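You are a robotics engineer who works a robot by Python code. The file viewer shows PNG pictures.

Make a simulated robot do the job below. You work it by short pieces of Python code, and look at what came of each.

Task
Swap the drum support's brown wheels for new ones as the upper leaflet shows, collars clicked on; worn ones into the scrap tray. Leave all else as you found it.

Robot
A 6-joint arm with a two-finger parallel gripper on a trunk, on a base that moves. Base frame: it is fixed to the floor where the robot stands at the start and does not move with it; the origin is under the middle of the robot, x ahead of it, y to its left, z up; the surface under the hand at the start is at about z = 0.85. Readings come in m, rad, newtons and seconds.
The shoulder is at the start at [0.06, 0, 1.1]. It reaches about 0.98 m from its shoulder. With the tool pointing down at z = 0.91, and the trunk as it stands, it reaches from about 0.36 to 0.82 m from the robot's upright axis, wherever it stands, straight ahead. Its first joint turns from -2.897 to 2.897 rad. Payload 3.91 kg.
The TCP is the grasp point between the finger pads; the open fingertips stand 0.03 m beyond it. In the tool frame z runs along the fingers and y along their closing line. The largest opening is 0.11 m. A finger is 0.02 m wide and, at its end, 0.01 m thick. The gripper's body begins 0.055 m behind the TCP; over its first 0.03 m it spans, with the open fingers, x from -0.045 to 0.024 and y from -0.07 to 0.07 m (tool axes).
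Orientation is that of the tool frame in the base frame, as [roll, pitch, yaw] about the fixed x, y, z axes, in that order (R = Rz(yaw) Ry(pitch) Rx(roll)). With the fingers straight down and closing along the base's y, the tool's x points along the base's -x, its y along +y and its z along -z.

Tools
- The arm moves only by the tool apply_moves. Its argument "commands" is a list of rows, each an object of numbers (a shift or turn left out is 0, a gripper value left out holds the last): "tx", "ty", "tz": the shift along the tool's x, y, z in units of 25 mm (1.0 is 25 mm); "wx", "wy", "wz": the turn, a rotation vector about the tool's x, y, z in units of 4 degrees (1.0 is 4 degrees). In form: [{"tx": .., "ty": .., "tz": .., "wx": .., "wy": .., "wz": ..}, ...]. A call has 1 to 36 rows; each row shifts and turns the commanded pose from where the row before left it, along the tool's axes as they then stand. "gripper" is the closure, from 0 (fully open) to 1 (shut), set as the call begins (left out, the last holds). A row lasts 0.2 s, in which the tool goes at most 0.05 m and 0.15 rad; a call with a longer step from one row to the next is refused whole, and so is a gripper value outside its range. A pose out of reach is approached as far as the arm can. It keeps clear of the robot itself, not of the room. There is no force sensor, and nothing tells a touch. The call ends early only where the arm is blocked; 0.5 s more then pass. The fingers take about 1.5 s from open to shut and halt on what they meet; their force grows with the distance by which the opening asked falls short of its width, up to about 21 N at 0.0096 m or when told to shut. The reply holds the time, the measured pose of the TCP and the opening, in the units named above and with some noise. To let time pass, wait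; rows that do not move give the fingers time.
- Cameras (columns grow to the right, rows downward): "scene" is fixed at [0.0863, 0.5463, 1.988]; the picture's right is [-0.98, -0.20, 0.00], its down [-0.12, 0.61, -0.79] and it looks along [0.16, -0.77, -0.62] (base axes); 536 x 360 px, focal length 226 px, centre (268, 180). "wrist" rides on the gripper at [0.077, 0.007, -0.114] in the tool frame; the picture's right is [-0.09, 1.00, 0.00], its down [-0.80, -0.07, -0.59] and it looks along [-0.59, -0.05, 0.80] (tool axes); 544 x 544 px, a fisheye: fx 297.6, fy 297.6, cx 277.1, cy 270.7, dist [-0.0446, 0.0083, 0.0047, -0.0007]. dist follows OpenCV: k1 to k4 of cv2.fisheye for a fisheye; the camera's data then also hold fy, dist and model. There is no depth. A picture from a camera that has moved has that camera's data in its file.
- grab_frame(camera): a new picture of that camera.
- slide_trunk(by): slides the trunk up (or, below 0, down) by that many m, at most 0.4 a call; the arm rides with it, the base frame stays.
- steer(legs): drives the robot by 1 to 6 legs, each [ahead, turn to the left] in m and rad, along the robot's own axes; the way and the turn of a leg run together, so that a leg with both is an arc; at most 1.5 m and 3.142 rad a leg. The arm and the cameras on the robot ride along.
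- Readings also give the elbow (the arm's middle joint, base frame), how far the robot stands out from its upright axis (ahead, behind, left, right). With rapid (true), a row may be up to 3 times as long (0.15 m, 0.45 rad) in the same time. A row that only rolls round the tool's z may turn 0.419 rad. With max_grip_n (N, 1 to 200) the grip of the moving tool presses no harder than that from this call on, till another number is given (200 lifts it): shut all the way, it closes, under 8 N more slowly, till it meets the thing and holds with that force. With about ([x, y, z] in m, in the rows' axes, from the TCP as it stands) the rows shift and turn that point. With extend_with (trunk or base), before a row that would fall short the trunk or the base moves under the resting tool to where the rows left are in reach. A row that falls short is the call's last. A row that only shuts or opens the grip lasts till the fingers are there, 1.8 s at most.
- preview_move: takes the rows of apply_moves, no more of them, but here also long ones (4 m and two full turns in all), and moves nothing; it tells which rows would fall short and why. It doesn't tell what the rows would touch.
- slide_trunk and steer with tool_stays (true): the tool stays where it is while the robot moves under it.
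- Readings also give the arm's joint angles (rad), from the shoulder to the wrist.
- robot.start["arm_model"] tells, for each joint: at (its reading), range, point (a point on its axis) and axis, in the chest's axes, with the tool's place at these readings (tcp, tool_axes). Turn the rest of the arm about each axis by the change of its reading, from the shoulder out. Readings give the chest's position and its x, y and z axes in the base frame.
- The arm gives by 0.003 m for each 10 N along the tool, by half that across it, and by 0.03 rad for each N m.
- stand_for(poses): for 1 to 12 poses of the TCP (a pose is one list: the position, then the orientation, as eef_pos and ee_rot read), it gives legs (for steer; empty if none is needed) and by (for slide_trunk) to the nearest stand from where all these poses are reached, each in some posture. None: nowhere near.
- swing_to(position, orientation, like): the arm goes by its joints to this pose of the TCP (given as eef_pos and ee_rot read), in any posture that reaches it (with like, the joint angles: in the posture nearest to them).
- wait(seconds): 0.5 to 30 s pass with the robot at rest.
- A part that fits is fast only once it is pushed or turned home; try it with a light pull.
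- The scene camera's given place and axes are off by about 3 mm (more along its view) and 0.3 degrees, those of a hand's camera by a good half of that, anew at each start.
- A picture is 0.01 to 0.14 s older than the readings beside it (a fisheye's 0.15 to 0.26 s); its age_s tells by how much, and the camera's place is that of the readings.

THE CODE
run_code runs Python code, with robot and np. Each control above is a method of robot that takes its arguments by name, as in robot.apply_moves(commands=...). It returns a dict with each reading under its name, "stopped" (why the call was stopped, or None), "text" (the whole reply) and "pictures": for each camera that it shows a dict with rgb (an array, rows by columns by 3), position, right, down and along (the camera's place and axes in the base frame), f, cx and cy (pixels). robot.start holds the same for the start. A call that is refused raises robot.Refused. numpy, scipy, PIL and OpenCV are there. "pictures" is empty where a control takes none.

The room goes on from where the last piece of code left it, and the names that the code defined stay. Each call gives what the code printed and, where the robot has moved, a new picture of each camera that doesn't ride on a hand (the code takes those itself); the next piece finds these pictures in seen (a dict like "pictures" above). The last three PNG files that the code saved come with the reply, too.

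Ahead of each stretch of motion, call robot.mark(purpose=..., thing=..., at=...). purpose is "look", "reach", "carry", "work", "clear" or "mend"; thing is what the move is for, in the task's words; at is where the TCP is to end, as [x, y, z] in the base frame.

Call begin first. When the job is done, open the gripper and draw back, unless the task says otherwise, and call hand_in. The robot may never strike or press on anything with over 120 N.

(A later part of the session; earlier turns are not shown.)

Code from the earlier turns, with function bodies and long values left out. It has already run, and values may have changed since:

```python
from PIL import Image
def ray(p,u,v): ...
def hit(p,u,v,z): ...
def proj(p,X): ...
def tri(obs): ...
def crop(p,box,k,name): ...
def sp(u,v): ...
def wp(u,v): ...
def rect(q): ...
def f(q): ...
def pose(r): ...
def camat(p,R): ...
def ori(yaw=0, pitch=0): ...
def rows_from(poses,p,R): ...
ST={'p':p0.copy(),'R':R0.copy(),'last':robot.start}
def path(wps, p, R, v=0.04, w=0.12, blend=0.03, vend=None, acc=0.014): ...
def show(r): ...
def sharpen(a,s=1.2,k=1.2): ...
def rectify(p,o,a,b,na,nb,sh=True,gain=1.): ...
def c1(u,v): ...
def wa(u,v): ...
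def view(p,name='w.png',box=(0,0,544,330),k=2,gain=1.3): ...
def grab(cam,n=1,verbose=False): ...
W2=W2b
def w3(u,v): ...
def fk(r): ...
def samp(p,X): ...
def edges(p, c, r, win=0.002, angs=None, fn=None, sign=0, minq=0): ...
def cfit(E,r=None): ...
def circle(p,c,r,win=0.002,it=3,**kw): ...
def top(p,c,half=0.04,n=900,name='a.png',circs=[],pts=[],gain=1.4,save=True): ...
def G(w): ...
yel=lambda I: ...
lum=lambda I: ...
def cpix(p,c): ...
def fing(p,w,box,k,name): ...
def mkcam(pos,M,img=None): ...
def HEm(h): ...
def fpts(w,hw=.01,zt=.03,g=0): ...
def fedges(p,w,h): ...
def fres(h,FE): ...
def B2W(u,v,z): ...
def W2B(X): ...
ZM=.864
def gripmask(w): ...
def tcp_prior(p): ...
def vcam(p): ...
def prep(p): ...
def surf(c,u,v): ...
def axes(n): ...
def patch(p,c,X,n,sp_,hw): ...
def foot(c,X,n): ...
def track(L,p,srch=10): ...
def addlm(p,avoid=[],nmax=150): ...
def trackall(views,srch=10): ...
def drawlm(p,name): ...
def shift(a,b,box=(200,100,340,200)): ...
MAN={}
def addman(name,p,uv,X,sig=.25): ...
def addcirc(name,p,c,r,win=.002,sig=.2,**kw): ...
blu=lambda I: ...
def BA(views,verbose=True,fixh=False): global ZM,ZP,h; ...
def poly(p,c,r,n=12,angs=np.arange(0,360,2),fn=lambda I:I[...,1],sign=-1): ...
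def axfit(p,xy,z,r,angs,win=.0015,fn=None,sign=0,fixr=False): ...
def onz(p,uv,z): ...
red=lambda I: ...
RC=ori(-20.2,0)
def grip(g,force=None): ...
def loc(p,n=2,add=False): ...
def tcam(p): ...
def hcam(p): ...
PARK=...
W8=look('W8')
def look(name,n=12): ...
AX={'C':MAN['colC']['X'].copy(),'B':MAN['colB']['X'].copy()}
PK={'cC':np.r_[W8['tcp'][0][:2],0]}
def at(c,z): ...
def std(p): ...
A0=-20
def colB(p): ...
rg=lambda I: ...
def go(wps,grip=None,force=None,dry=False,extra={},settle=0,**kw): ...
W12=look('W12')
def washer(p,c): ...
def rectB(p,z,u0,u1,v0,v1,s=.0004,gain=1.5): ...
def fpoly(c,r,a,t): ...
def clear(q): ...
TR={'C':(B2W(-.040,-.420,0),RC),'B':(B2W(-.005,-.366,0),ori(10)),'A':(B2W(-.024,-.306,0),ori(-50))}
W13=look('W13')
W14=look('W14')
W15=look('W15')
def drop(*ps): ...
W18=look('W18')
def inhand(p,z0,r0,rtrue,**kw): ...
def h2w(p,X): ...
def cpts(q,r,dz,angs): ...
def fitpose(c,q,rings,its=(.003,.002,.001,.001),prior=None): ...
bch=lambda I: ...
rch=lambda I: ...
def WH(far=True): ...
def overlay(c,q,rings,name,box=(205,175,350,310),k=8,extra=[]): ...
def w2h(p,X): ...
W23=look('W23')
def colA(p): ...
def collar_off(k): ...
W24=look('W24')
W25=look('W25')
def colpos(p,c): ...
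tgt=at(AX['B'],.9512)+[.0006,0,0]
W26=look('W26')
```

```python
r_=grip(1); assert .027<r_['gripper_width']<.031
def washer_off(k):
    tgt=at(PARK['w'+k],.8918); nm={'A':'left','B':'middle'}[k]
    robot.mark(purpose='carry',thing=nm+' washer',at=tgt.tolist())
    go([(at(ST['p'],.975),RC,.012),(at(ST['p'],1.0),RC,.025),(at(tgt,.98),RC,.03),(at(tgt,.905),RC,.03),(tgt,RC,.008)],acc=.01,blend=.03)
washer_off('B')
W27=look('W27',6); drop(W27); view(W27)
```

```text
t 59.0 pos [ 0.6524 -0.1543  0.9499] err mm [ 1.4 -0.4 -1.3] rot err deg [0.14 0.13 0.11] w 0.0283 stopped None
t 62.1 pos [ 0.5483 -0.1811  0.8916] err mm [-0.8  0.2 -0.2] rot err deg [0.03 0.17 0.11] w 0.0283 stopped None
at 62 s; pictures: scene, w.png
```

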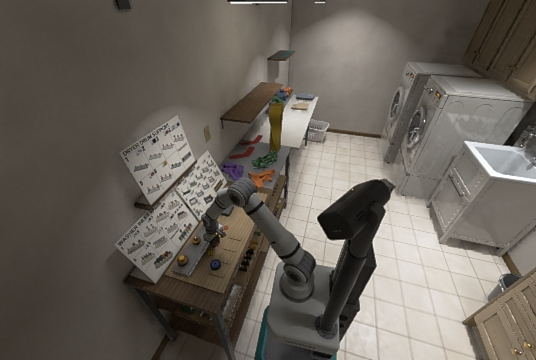

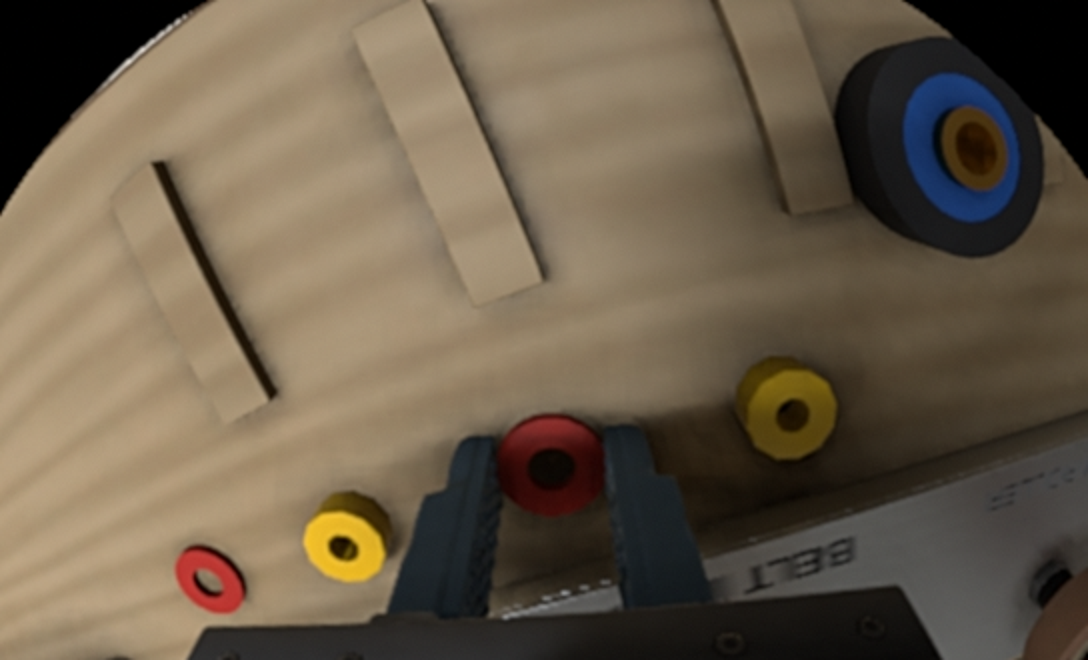

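```python
robot.mark(purpose='clear',thing='middle washer',at=at(ST['p'],.93).tolist())
grip(G(.064))
W28=look('W28'); addcirc('blueL',W28,MAN['blueL']['X'],.019,.003,fn=bch,sign=-1); loc(W28,1,True)
PK['wB']=washer(W28,at(W28['tcp'][0],ZM+.0015))[0]; PK['wC']=washer(W12,at(W12['tcp'][0],ZM+.0015))[0]; print(PK,W28['tcp'][0])
tgt=at(AX['B'],.9298)+[.0005,.0002,0]
robot.mark(purpose='reach',thing='middle brown wheel',at=tgt.tolist())
go([(at(ST['p'],.99),RC,.03),(at(tgt,.99),RC,.03),(at(tgt,.95),RC,.022),(tgt,RC,.012)],acc=.012,blend=.035)
grip(1)
W29=look('W29'); colA(W29); loc(W29,1); view(W29,k=3)
```

```text
t 62.8 pos [ 0.5484 -0.181   0.8916] err mm [-0.7  0.3 -0.2] rot err deg [0.03 0.17 0.11] w 0.0642 stopped None
blueL W28 [ 0.4973 -0.053   0.8829] 18.75 0.03 60
W28 19; W28 18; W0 13; W2 60; W3 35; W4 34; W5 54; W6 28; W7 32; W8 30; W9 42; W10 46; W11 28; W12 11; W13 30; W18 57; W19 35; W20 37; W21 28; W22 28; W23 43; W25 14; W26 60; W28 n 22 res 0.2 dprior [ 0.2  0.4 -0.3] [ 0.01  0.01 -0.01] dcmd (array([-0.87, -0.08, -0.37]), array([0.14, 0.16, 0.13]))
h [ 1.03  0.14  1.03  0.65  2.15 -5.3  -0.39 -0.05  0.65] ZM 0.8609 0.0008 ZP 0.8768 0.0007 203
  colC [ 0.6391 -0.2882  0.9389] [0.6 0.3 1.2]
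  colB [ 0.6504 -0.1538  0.9393] [0.4 0.3 0.7]
  colA [ 0.6615 -0.0201  0.9404] [1.2 1.5 2. ]
  blueR [ 0.4735 -0.3131  0.8816] [0.3 0.3 0.8]
  white [ 0.4863 -0.6035  0.8851] [0.5 1.4 1.5]
  pc [ 0.572  -0.3322  0.8764] [0.4 1.1 3.3]
  s1 [ 0.4928 -0.2588  0.8654] [0.4 0.4 1.4]
  s1b [ 0.4935 -0.2417  0.8625] [0.4 0.3 1.2]
  blueL [ 0.4976 -0.0526  0.8827] [0.4 0.5 0.8]
{'cC': array([ 0.5421, -0.2466,  0.8728]), 'wC': array([ 0.5359, -0.3136,  0.8624]), 'cB': array([ 0.5555, -0.1165,  0.8728]), 'wB': array([ 0.5479, -0.1815,  0.8624])} [ 0.5483 -0.1814  0.8914]
t 65.8 pos [ 0.6487 -0.1548  0.9294] err mm [-2.2 -1.1 -0.4] rot err deg [0.03 0.17 0.11] w 0.0644 stopped None
t 67.0 pos [ 0.6506 -0.1544  0.9303] err mm [-0.3 -0.7  0.5] rot err deg [0.03 0.17 0.11] w 0.0483 stopped None
colA W29 [ 0.6633 -0.0192  0.939 ] 13.27 0.15 59
W29 41; W29 41; W29 n 42 res 0.09 dprior [-0.4  0.5 -0.3] [ 0.02 -0.    0.02] dcmd (array([-1.26, -0.25,  0.37]), array([0.14, 0.17, 0.16]))
h [ 1.02  0.13  1.    0.55  2.28 -5.26 -0.39 -0.06  0.65] ZM 0.8611 0.0008 ZP 0.8769 0.0007 203
  colC [ 0.6391 -0.2882  0.939 ] [0.6 0.3 1.2]
  colB [ 0.6504 -0.1539  0.9394] [0.4 0.3 0.7]
  colA [ 0.662  -0.0197  0.9398] [0.8 0.9 1.2]
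  blueR [ 0.4735 -0.3131  0.8817] [0.3 0.3 0.8]
  white [ 0.4863 -0.6035  0.8852] [0.5 1.4 1.5]
  pc [ 0.572  -0.3322  0.8765] [0.4 1.1 3.3]
  s1 [ 0.4928 -0.2588  0.8655] [0.4 0.4 1.4]
  s1b [ 0.4935 -0.2417  0.8626] [0.4 0.3 1.2]
  blueL [ 0.4976 -0.0527  0.8828] [0.4 0.4 0.8]
at 67 s; pictures: scene, w.png
```

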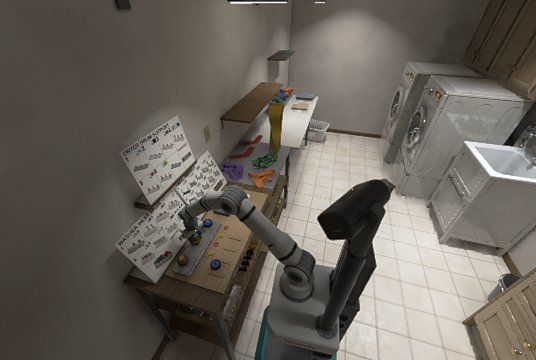

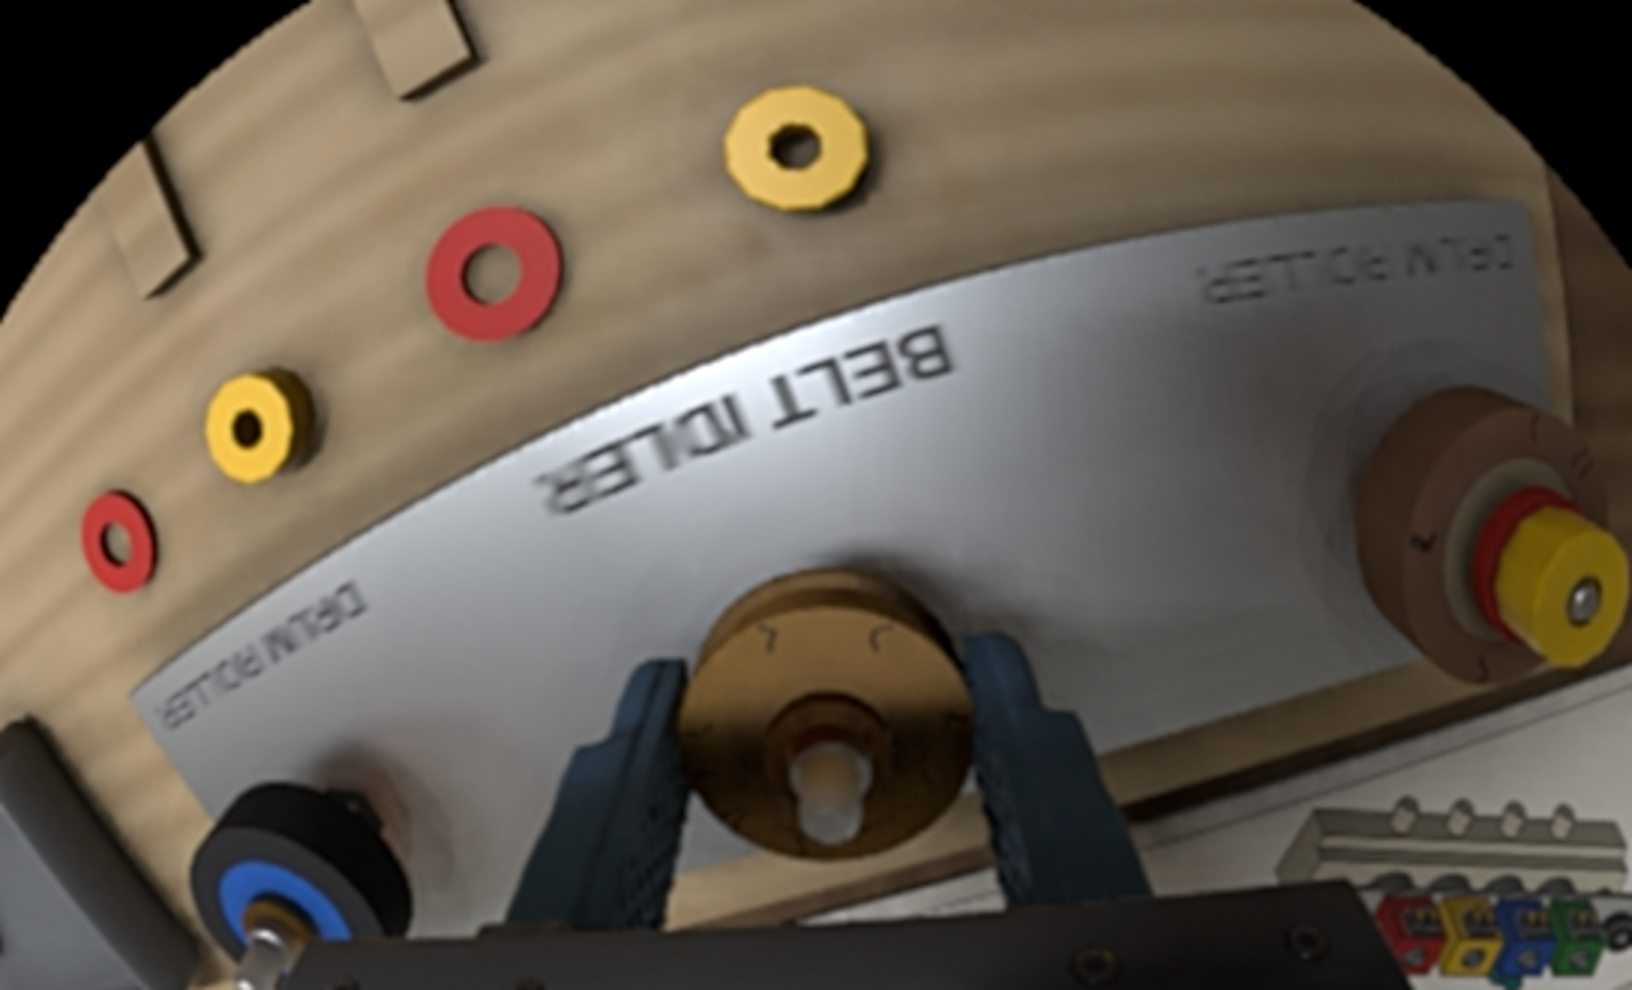

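```python
c,Rt=TR['B']; tgt=at(c,.8998)
wps=[(at(ST['p'],.982),RC,.012),(at(ST['p'],1.012),RC,.025),(B2W(-.003,-.16,1.005),ori(-6),.04),(at(tgt,.985),Rt,.04),(at(tgt,.914),Rt,.022),(tgt,Rt,.008)]
go(wps,acc=.012,blend=.028,dry=True)
robot.mark(purpose='carry',thing='middle brown wheel to the scrap tray',at=tgt.tolist())
go(wps,acc=.012,blend=.028,grip=1,force=8)
W30=look('W30'); drop(W30); view(W30,k=3)
```

```text
22 every row is in reach
t 71.9 pos [ 0.6139 -0.5181  0.8996] err mm [ 0.1  0.4 -0.2] rot err deg [-0.01 -0.12  0.12] w 0.0489 stopped None
at 72 s; pictures: scene, w.png
```

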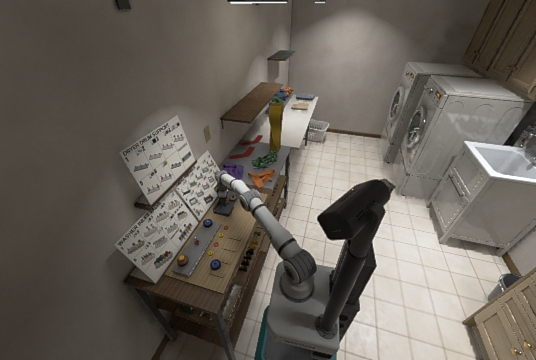

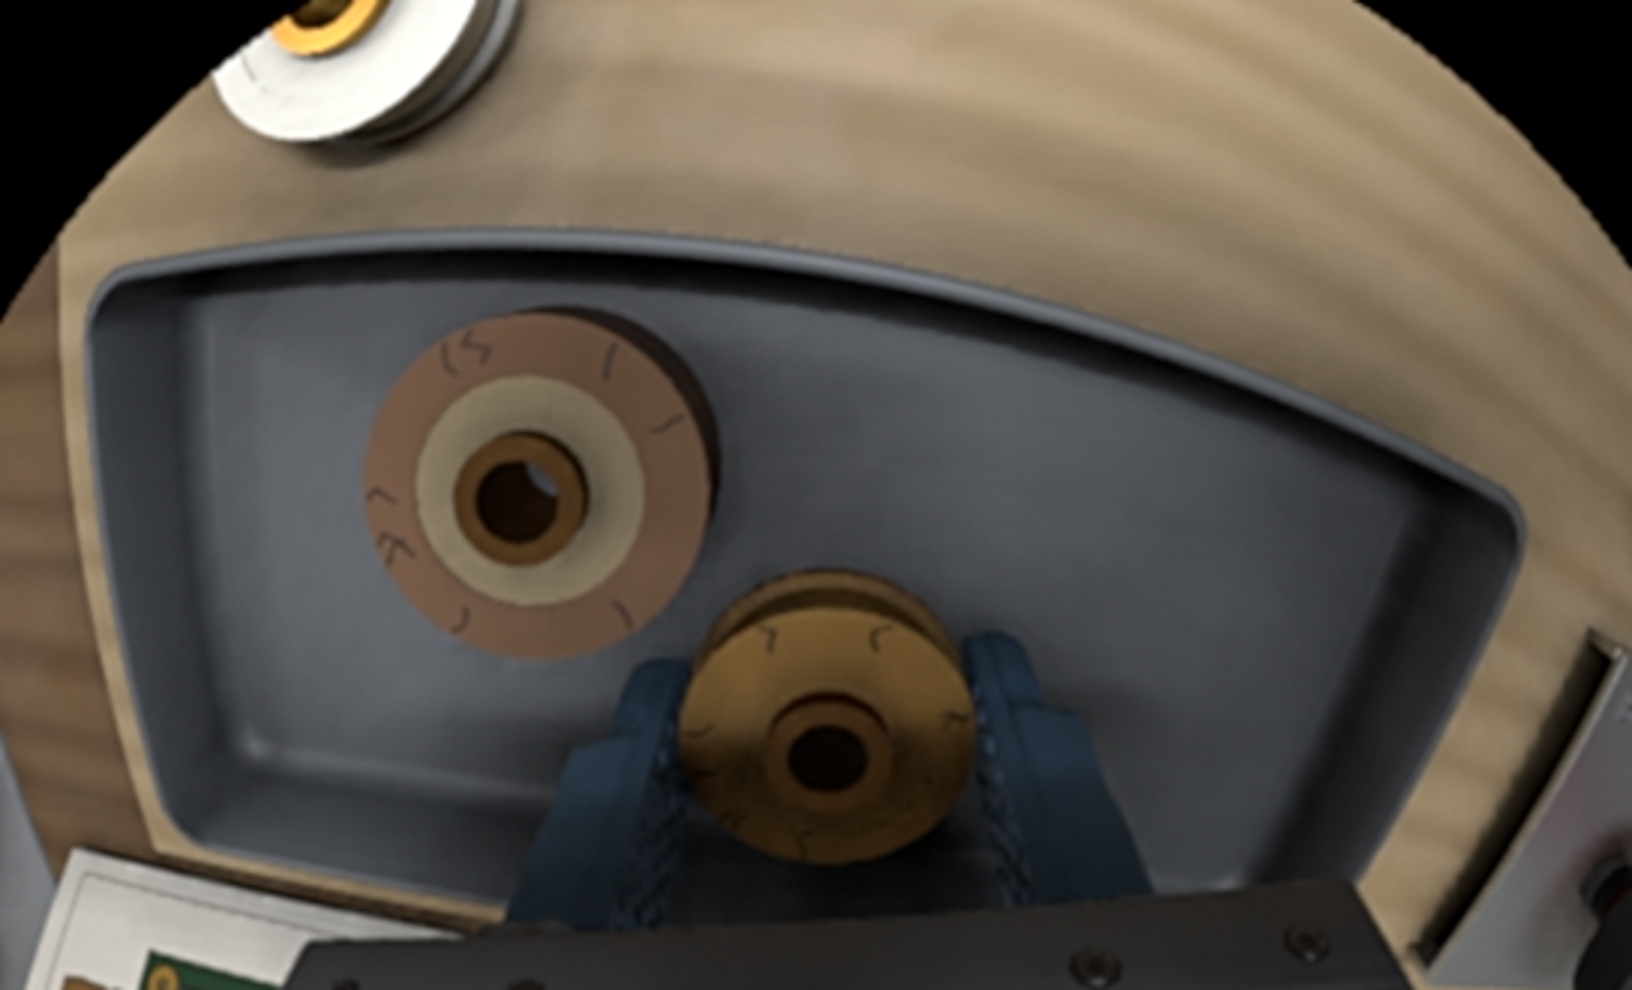

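```python
robot.mark(purpose='clear',thing='middle brown wheel',at=at(ST['p'],.95).tolist())
grip(G(.063),force=200)
W31=look('W31',6); drop(W31); view(W31,'a.png')
tgt=np.array([.4863,-.604,.8955])
robot.mark(purpose='reach',thing='new white wheel',at=tgt.tolist())
wps=[(at(ST['p'],.965),ST['R'],.025),(at(tgt,.965),RC,.035),(at(tgt,.915),RC,.022),(tgt,RC,.01)]
go(wps,acc=.012,blend=.025)
W32=look('W32'); drop(W32); view(W32,k=3)
print(circle(hcam(W32),(0,0,-.010),.0108,.003,fn=bch,sign=1)[:3])
```

```text
t 72.4 pos [ 0.6142 -0.5182  0.9001] err mm [0.4 0.3 0.3] rot err deg [ 0.11 -0.1   0.12] w 0.0628 stopped None
t 75.6 pos [ 0.4863 -0.6046  0.8941] err mm [ 0.  -0.6 -1.4] rot err deg [ 0.31  0.25 -0.  ] w 0.0628 stopped None
(array([-0.0013, -0.0009, -0.01  ]), np.float64(0.011127830775139014), np.float64(0.33917383986153005))
at 76 s; pictures: scene, a.png, w.png
```

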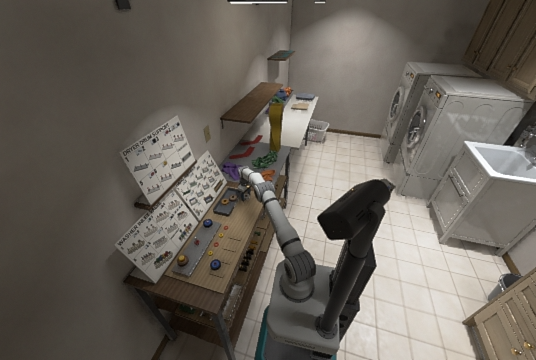

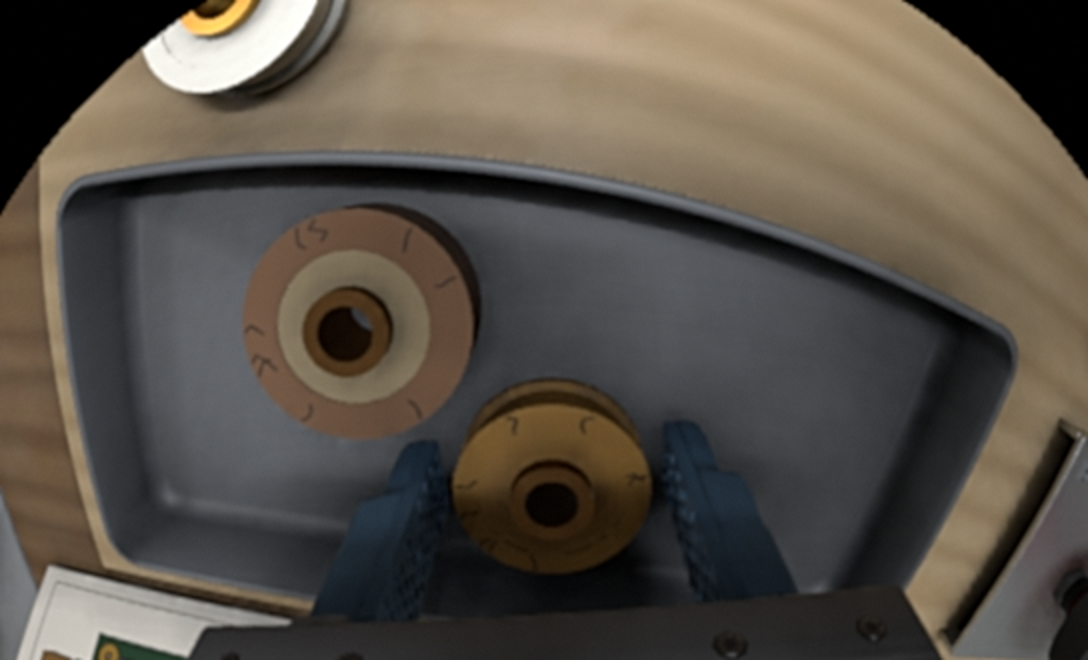

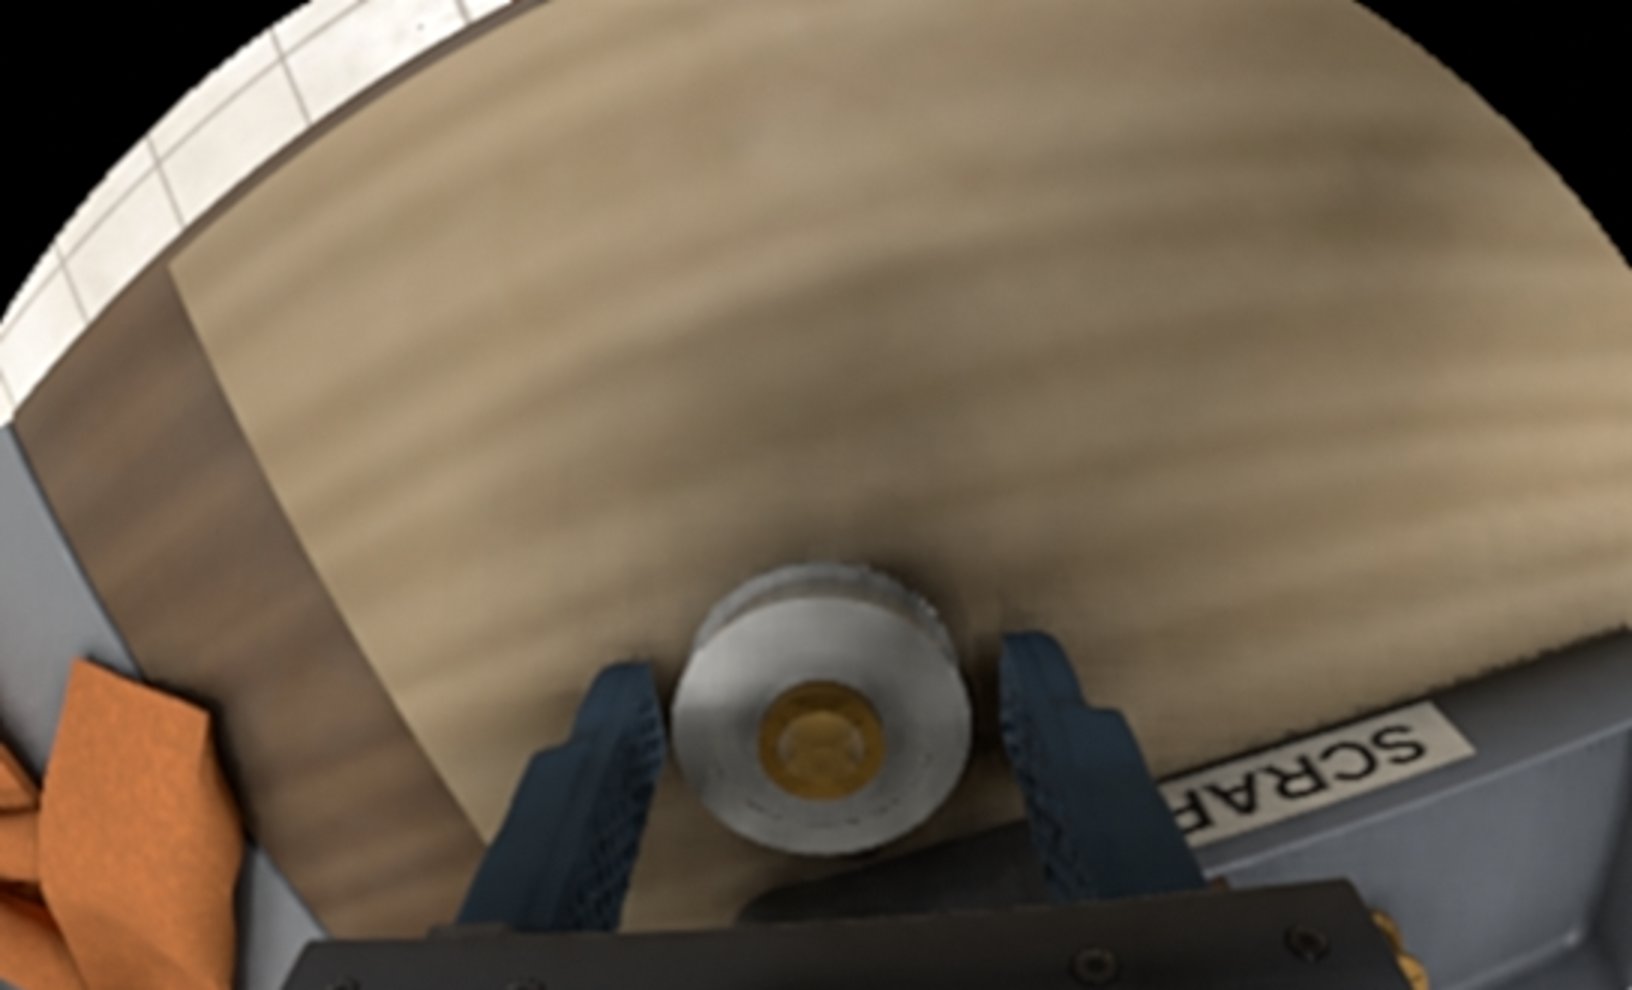

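```python
r_=grip(1); assert .046<r_['gripper_width']<.052
AX['B']=MAN['colB']['X'].copy()
tgt=at(AX['B'],.979)+[.0016,-.0002,0]
robot.mark(purpose='carry',thing='new white wheel to the middle axle',at=at(AX['B'],.9305).tolist())
wps=[(at(ST['p'],.955)+[-.002,.003,0],RC,.025),(np.array([.56,-.38,.998]),RC,.045),(at(tgt,.998),RC,.04),(tgt,RC,.01)]
go(wps,acc=.012,blend=.03,settle=2)
W33=look('W33'); colA(W33); loc(W33,1); view(W33,k=3)
```

```text
t 76.9 pos [ 0.486  -0.6048  0.8937] err mm [-0.3 -0.8 -1.8] rot err deg [ 0.34 -0.    0.11] w 0.049 stopped None
t 81.2 pos [ 0.6519 -0.1532  0.9797] err mm [-0.1  0.9  0.7] rot err deg [0.38 0.1  0.11] w 0.049 stopped None
colA W33 [ 0.6629 -0.0179  0.939 ] 13.1 0.15 60
W33 78; W33 79; W33 n 80 res 0.1 dprior [-0.2 -0.5 -0.7] [ 0.02  0.03 -0.05] dcmd (array([-0.51, -0.12,  0.2 ]), array([0.41, 0.11, 0.05]))
h [ 1.02  0.1   0.98  0.37  2.33 -5.32 -0.39 -0.06  0.65] ZM 0.8612 0.0008 ZP 0.8769 0.0007 215
  colC [ 0.6391 -0.2883  0.9389] [0.6 0.3 1.2]
  colB [ 0.6505 -0.1538  0.9394] [0.4 0.3 0.7]
  colA [ 0.6621 -0.0195  0.9398] [0.6 0.7 1. ]
  blueR [ 0.4735 -0.3131  0.8817] [0.3 0.3 0.8]
  white [ 0.4863 -0.6036  0.8851] [0.5 1.4 1.5]
  pc [ 0.572  -0.3322  0.8764] [0.4 1.1 3.3]
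  s1 [ 0.4928 -0.2588  0.8654] [0.4 0.4 1.4]
  s1b [ 0.4935 -0.2417  0.8626] [0.4 0.3 1.2]
  blueL [ 0.4976 -0.0525  0.8827] [0.4 0.4 0.8]
at 81 s; pictures: scene, w.png
```

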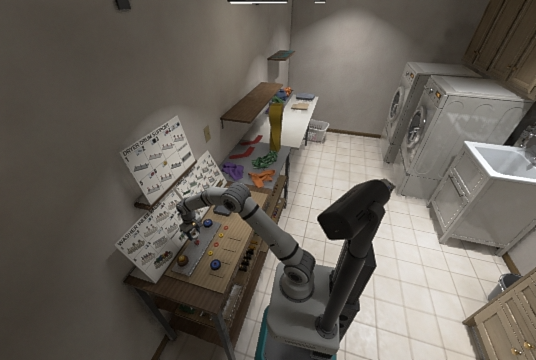

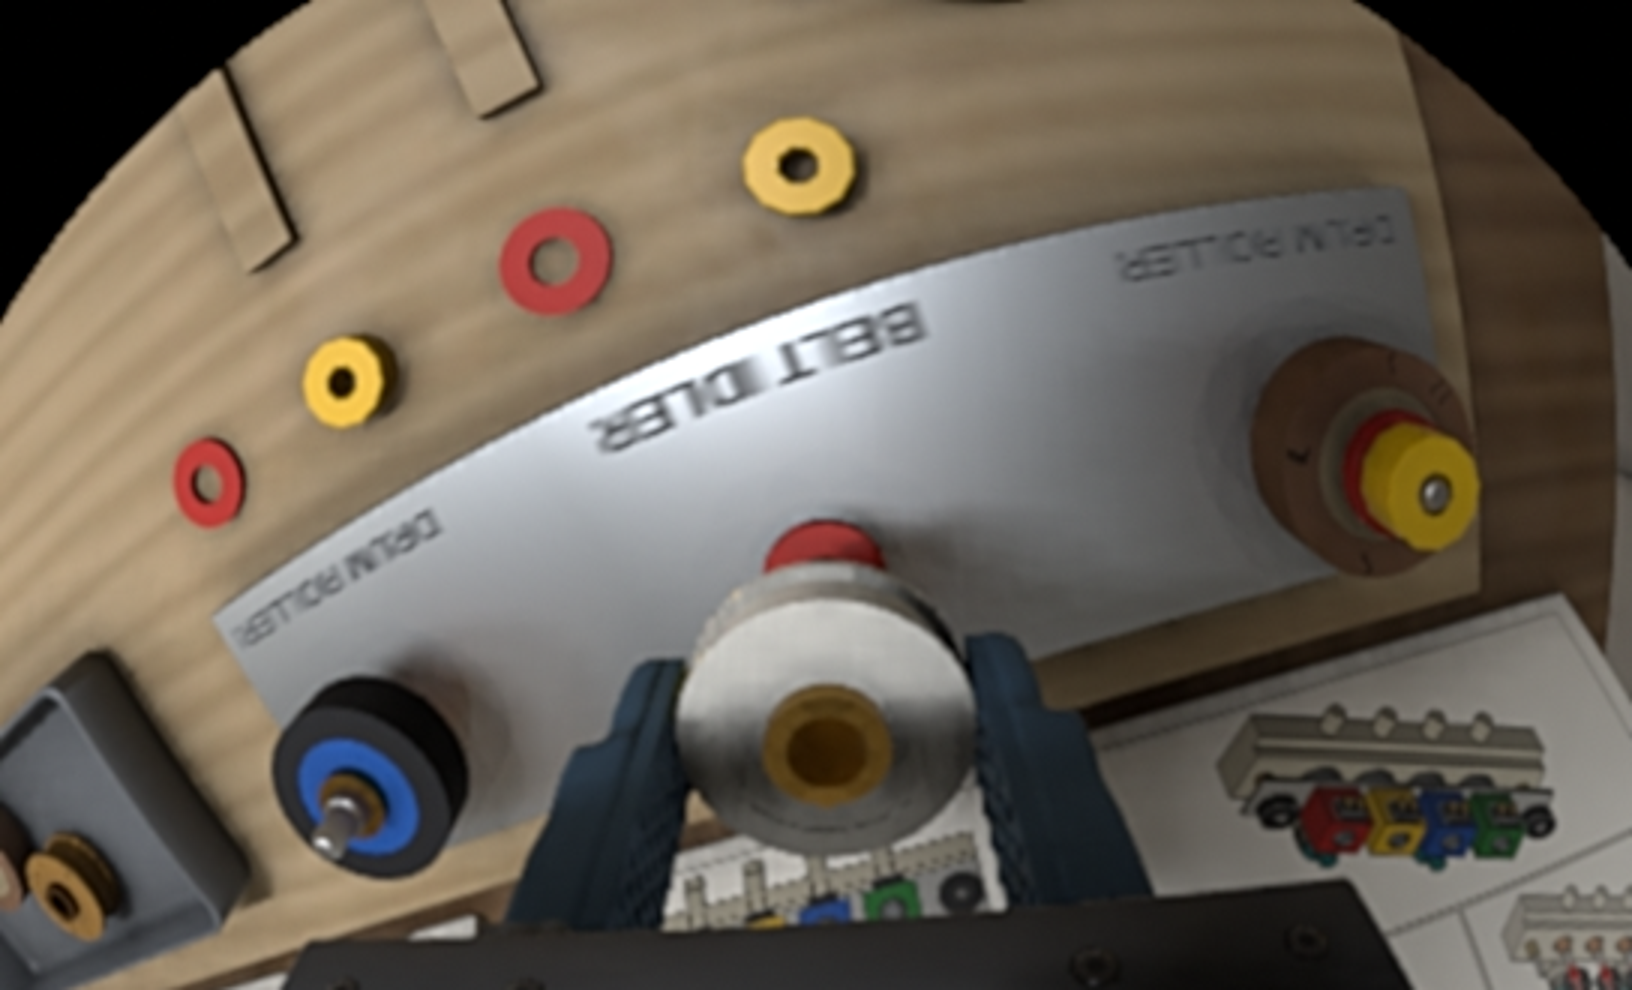

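```python
print('old flange',axfit(W29,MAN['colB']['X'][:2],.9175,.0245,np.r_[0:360:4],.002,fn=rch,sign=-1),axfit(W26,MAN['colB']['X'][:2],.9175,.0245,np.r_[0:360:4],.002,fn=rch,sign=-1))
print('white on mat',circle(vcam(W15),(.486,-.6043,.8825),.0245,.002,fn=bch,sign=-1)[:3],circle(vcam(W15),(.486,-.6043,.8865),.0108,.002,fn=bch,sign=1)[:3],circle(vcam(W15),(.486,-.6043,.8865),.0064,.002,fn=rch,sign=1)[:3])
cc,X=inhand(W33,-.012,.0245,.0245,fn=bch,sign=-1,angs=np.r_[-180:180:4])
cc,X=inhand(W33,-.008,.0108,.0108,fn=bch,sign=1)
cc,X=inhand(W33,-.008,.0064,.0064,fn=rch,sign=1)
ID=[(.0108,.004,np.r_[0:360:6],bch,1),(.0064,.004,np.r_[0:360:6],rch,1),(.0245,0,np.r_[-70:70:4,140:220:4],bch,-1),(.0245,-.018,np.r_[135:160:4,200:225:4],bch,-1)]
q,e=fitpose(hcam(W33),[-.001,0,-.012,0,0],ID,its=(.0015,.001,.001)); print(q[:3]*1000,np.degrees(q[3:]),e,h2w(W33,q[:3]))
overlay(hcam(W33),q,ID,'a.png')
print('lower washer',axfit(W33,MAN['colB']['X'][:2],.894,.0152,np.r_[95:225:3],fn=rg,sign=-1,fixr=True))
print('width',W33['read']['gripper_width'],W32['prior'][0])
```

```text
old flange (np.float64(0.9158), np.float64(24.43), 83, np.float64(0.3)) (np.float64(0.9157), np.float64(24.2), 74, np.float64(0.41))
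white on mat (array([ 0.4857, -0.605 ,  0.8825]), np.float64(0.025177408298114757), np.float64(0.007886274713349642)) (array([ 0.4861, -0.6041,  0.8865]), np.float64(0.011055985358707335), np.float64(0.19723768133896558)) (array([ 0.4856, -0.605 ,  0.8865]), np.float64(0.006491384701861432), np.float64(0.0051334916018669005))
in hand [  0.48   0.16 -12.  ] r 26.08 e 0.28 84 -> by size [-4.28  0.61 -4.34]
in hand [-1.7  0.1 -8. ] r 11.21 e 0.39 60 -> by size [-4.52  0.38 -3.49]
in hand [-0.44  0.04 -8.  ] r 6.63 e 0.09 60 -> by size [-3.14  0.31 -3.73]
[ -1.519    0.0252 -11.3168] [-1.7829 -0.0013] 0.34629418591700445 [ 0.6501 -0.1536  0.9679]
lower washer (np.float64(0.8955), np.float64(15.2), 44, np.float64(0.08))
width 0.049 [ 0.4865 -0.6047  0.8947]
at 81 s; pictures: a.png
```

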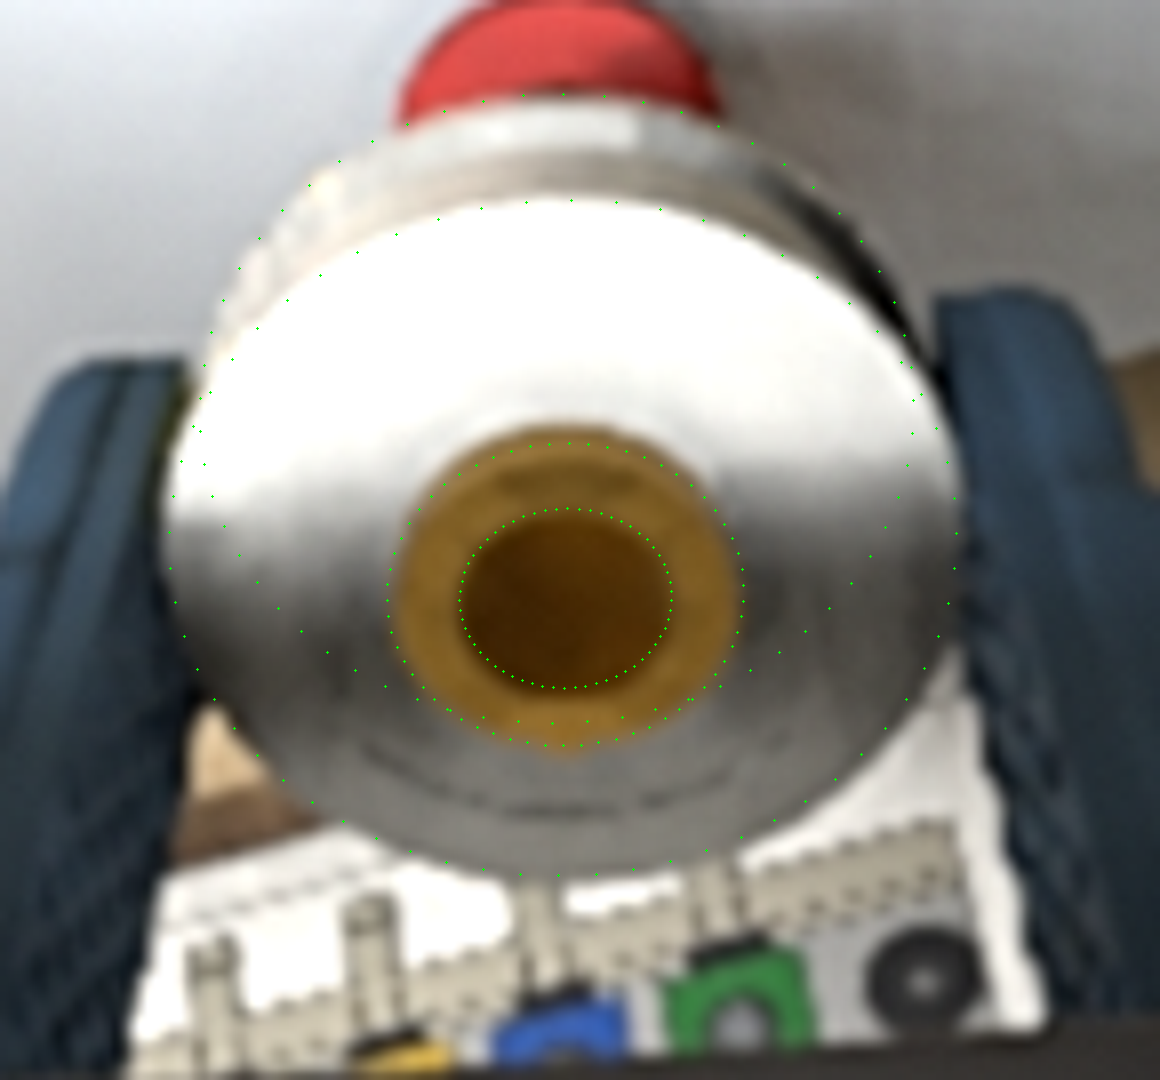

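```python
axB=MAN['colB']['X']
print('axle in W29 hand',w2h(W29,at(axB,.9215))*1000)
for p,z in ((W30,-.0087),(W33,-.0087),(W18,-.01375),(W14,-.0105)):
    print(p['name'],end=' '); cc,X=inhand(p,z,.0064,.0065,fn=rch,sign=1,win=.0015)
print('axle in W13 hand',w2h(W13,at(MAN['colC']['X'],.9215))*1000)
for p,fn,sg in ((W30,rch,-1),(W33,bch,-1),(W32,bch,-1)):
    c=hcam(p)
    E1=edges(c,np.array([0,0,-.0127]),.025,.003,angs=np.r_[-40:41:4],fn=fn,sign=sg if p is not W33 else 1); E2=edges(c,np.array([0,0,-.0127]),.0255,.002,angs=np.r_[150:211:4],fn=fn,sign=sg)
    E3=edges(c,np.array([0,0,-.0127]),.025,.002,angs=np.r_[70:111:4,250:291:4],fn=fn,sign=sg)
    print(p['name'],'far',np.round(np.median(np.linalg.norm(E1[:,:2],axis=1))*1000,2),'near',np.round(np.median(np.linalg.norm(E2[:,:2],axis=1))*1000,2),'side',np.round(np.median(np.linalg.norm(E3[:,:2],axis=1))*1000,2))
ims=[top(hcam(p),(0,0,-.0127),half=.032,n=750,save=False,gain=g,circs=[((0,0,-.0127),.025),((0,0,-.0087),.0065),((0,0,-.0087),.011),((0,0,-.0307),.025)]) for p,g in ((W30,2.2),(W33,1.1))]
Image.fromarray(np.hstack(ims)).save('a.png')
```

```text
axle in W29 hand [ 0.7752  0.259  -8.756 ]
W30 in hand [ 1.21  0.01 -8.7 ] r 6.56 e 0.06 60 -> by size [ 0.5   0.08 -7.59]
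W33 in hand [ 0.01 -0.   -8.7 ] r 6.67 e 0.07 60 -> by size [-1.97  0.19 -5.59]
W18 in hand [  1.     0.02 -13.75] r 6.61 e 0.07 60 -> by size [ -0.3    0.15 -11.65]
W14 in hand [ -0.43  -0.01 -10.5 ] r 6.57 e 0.07 60 -> by size [-1.25  0.07 -9.18]
axle in W13 hand [ -0.2931   0.1734 -10.704 ]
W30 far 26.5 near 24.2 side 25.0
W33 far 25.0 near 25.5 side 25.3
W32 far 24.25 near 25.9 side 24.6
at 81 s; pictures: a.png
```

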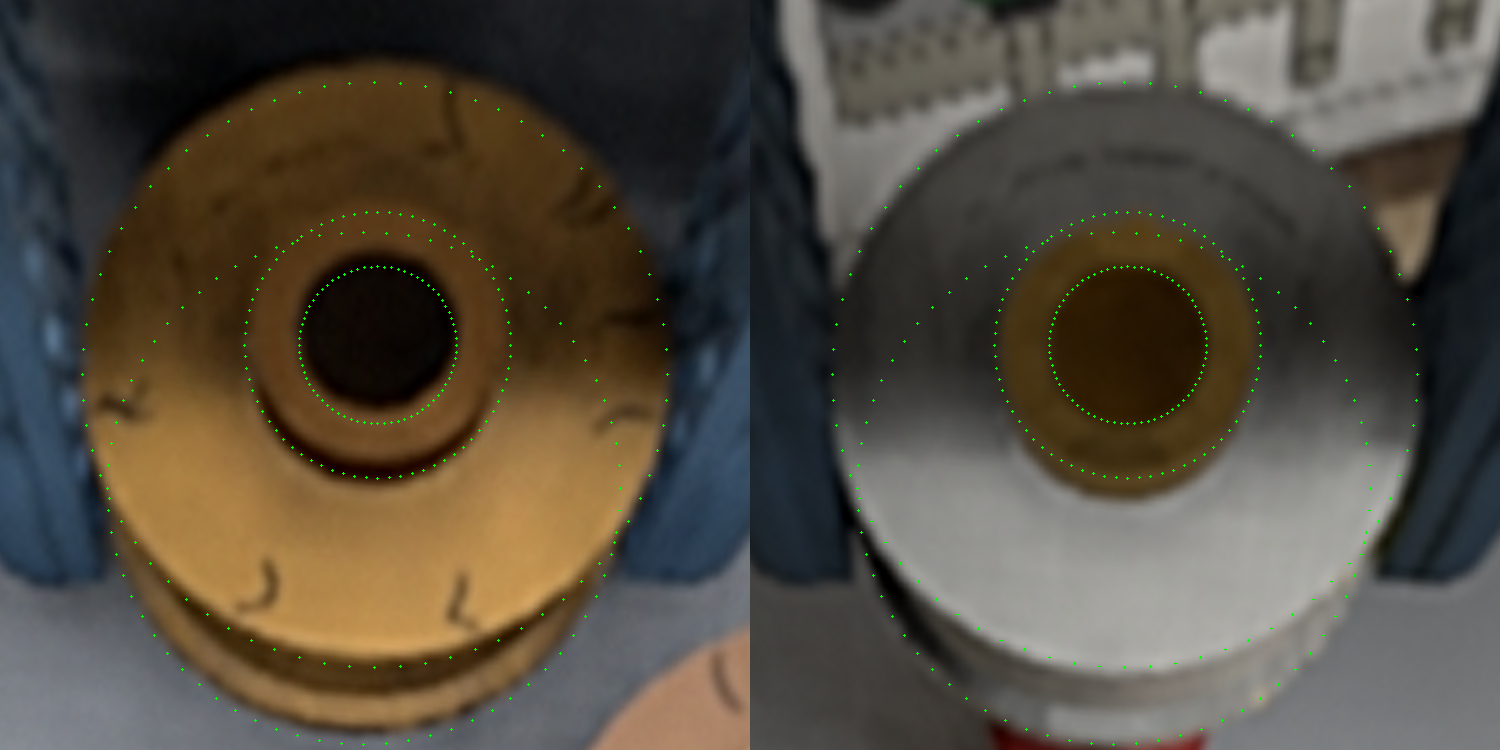

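```python
Xw=h2w(W33,np.array([-.0003,0,-.034])); d=(axB-Xw)[:2]; print(Xw,d*1000)
xy=ST['p'][:2]+d
robot.mark(purpose='work',thing='new white wheel onto the middle axle',at=at(xy,.9295).tolist())
go([(at(xy,.976),RC,.005),(at(xy,.955),RC,.007),(at(xy,.936),RC,.009),(at(xy,.9295),RC,.006)],grip=1,force=2.5,acc=.006,blend=.001,settle=1)
W34=look('W34'); colA(W34); loc(W34,1)
cc,X=inhand(W34,-.0085,.0064,.0066,fn=rch,sign=1,win=.0015)
ID=[(.011,.004,np.r_[-100:100:6],bch,1),(.0252,0,np.r_[-70:70:4,140:220:4],bch,-1)]
q=np.r_[w2h(W34,at(axB,.9175)),0,0]
overlay(hcam(W34),q,ID+[(.0065,.004)],'a.png',extra=[w2h(W34,cpts(np.r_[axB[:2],.9394,0,0],.0035,0,np.r_[0:360:12])[0])])
```

```text
[ 0.6512 -0.1538  0.9452] [-0.6706  0.0465]
t 83.1 pos [ 0.6497 -0.1542  0.929 ] err mm [-1.7 -0.2 -0.5] rot err deg [ 0.21 -0.02 -0.  ] w 0.05 stopped None
colA W34 [ 0.6622 -0.0198  0.939 ] 13.14 0.22 60
W34 39; W34 41; W34 n 42 res 0.06 dprior [0.  0.4 0.8] [-0.01  0.03  0.04] dcmd (array([-0.88, -0.08,  0.46]), array([0.18, 0.05, 0.05]))
h [ 0.99  0.13  1.01  0.57  2.45 -5.24 -0.39 -0.05  0.65] ZM 0.8612 0.0008 ZP 0.8768 0.0007 215
  colC [ 0.6391 -0.2883  0.9389] [0.6 0.3 1.2]
  colB [ 0.6505 -0.1538  0.9393] [0.4 0.3 0.7]
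  colA [ 0.6621 -0.0195  0.9397] [0.6 0.6 0.9]
  blueR [ 0.4735 -0.3131  0.8816] [0.3 0.3 0.7]
  white [ 0.4863 -0.6035  0.8851] [0.5 1.4 1.4]
  pc [ 0.572  -0.3322  0.8764] [0.4 1.1 3.3]
  s1 [ 0.4928 -0.2589  0.8654] [0.4 0.4 1.4]
  s1b [ 0.4935 -0.2417  0.8626] [0.4 0.3 1.2]
  blueL [ 0.4976 -0.0525  0.8827] [0.4 0.4 0.8]
in hand [-0.28 -0.8  -8.5 ] r 6.33 e 0.33 36 -> by size [  3.07  -1.16 -13.78]
at 83 s; pictures: scene, a.png
```

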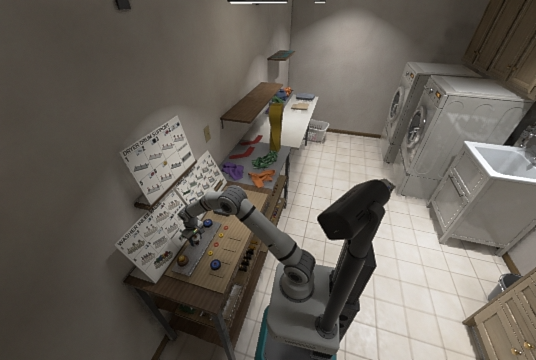

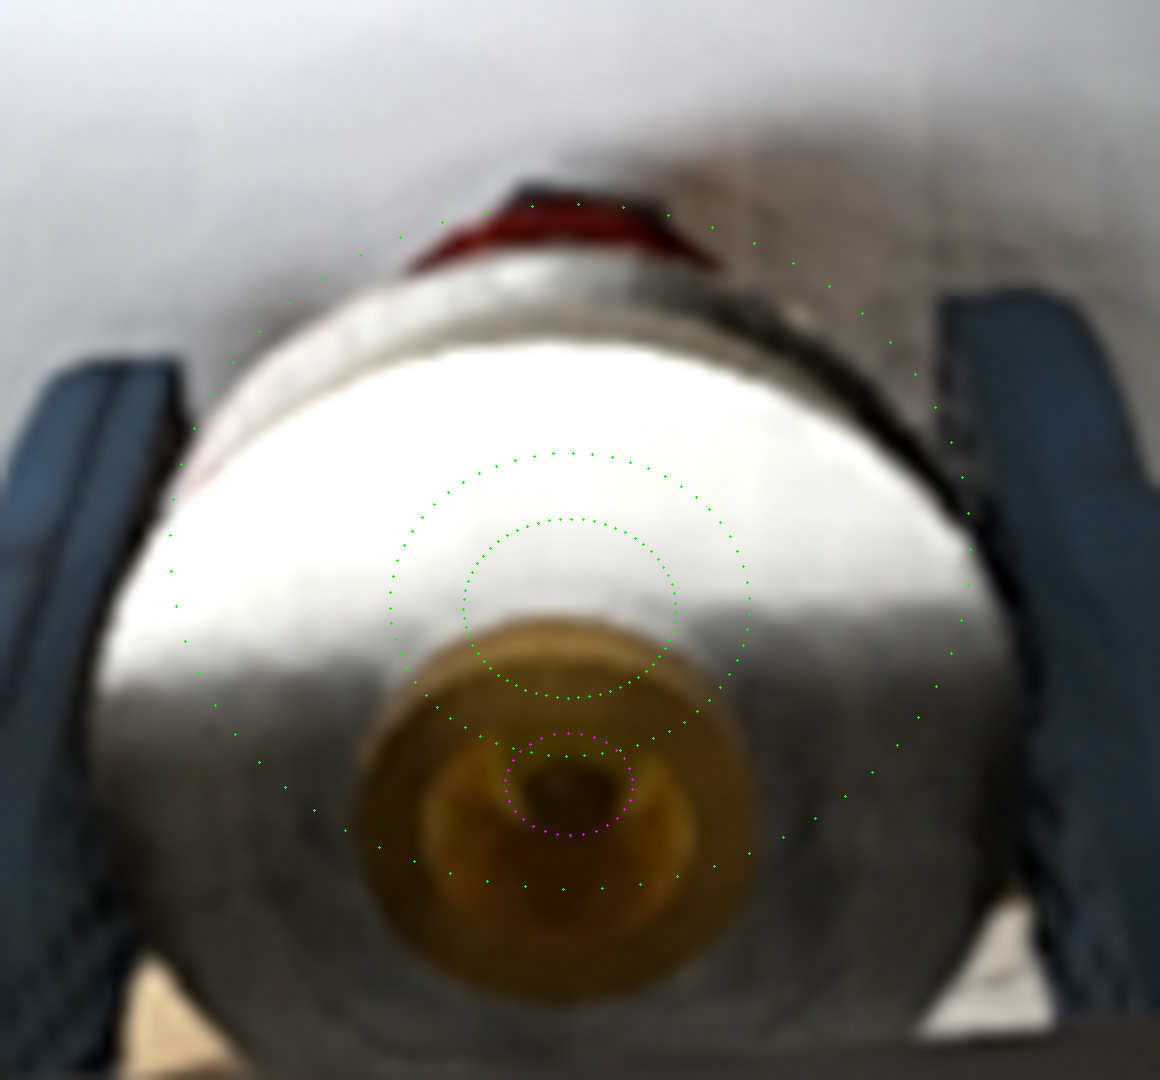

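```python
ID=[(.011,.004,np.r_[-100:100:6],bch,1),(.011,0,np.r_[130:230:6],bch,1),(.0252,0,np.r_[75:285:3],bch,-1)]
q,e=fitpose(hcam(W34),[0,-.0005,.016,0,0],ID,its=(.003,.002,.001,.001)); print(q[:3]*1000,np.degrees(q[3:]),e,h2w(W34,q[:3]),h2w(W34,cpts(q,0,-.022,[0])[0][0]),axB)
overlay(hcam(W34),q,ID+[(.0065,.004),(.0252,-.018)],'a.png',box=(200,190,355,320),extra=[w2h(W34,cpts(np.r_[axB[:2],.9394,0,0],.0035,0,np.r_[0:360:12])[0])])
print(W34['tcp'][0])
```

```text
[-2.5089  0.0915 13.9548] [-1.691 -7.978] 0.13321235522133212 [ 0.6482 -0.1532  0.9439] [ 0.6508 -0.1548  0.9221] [ 0.6505 -0.1538  0.9394]
[ 0.6505 -0.1541  0.93  ]
at 83 s; pictures: a.png
```

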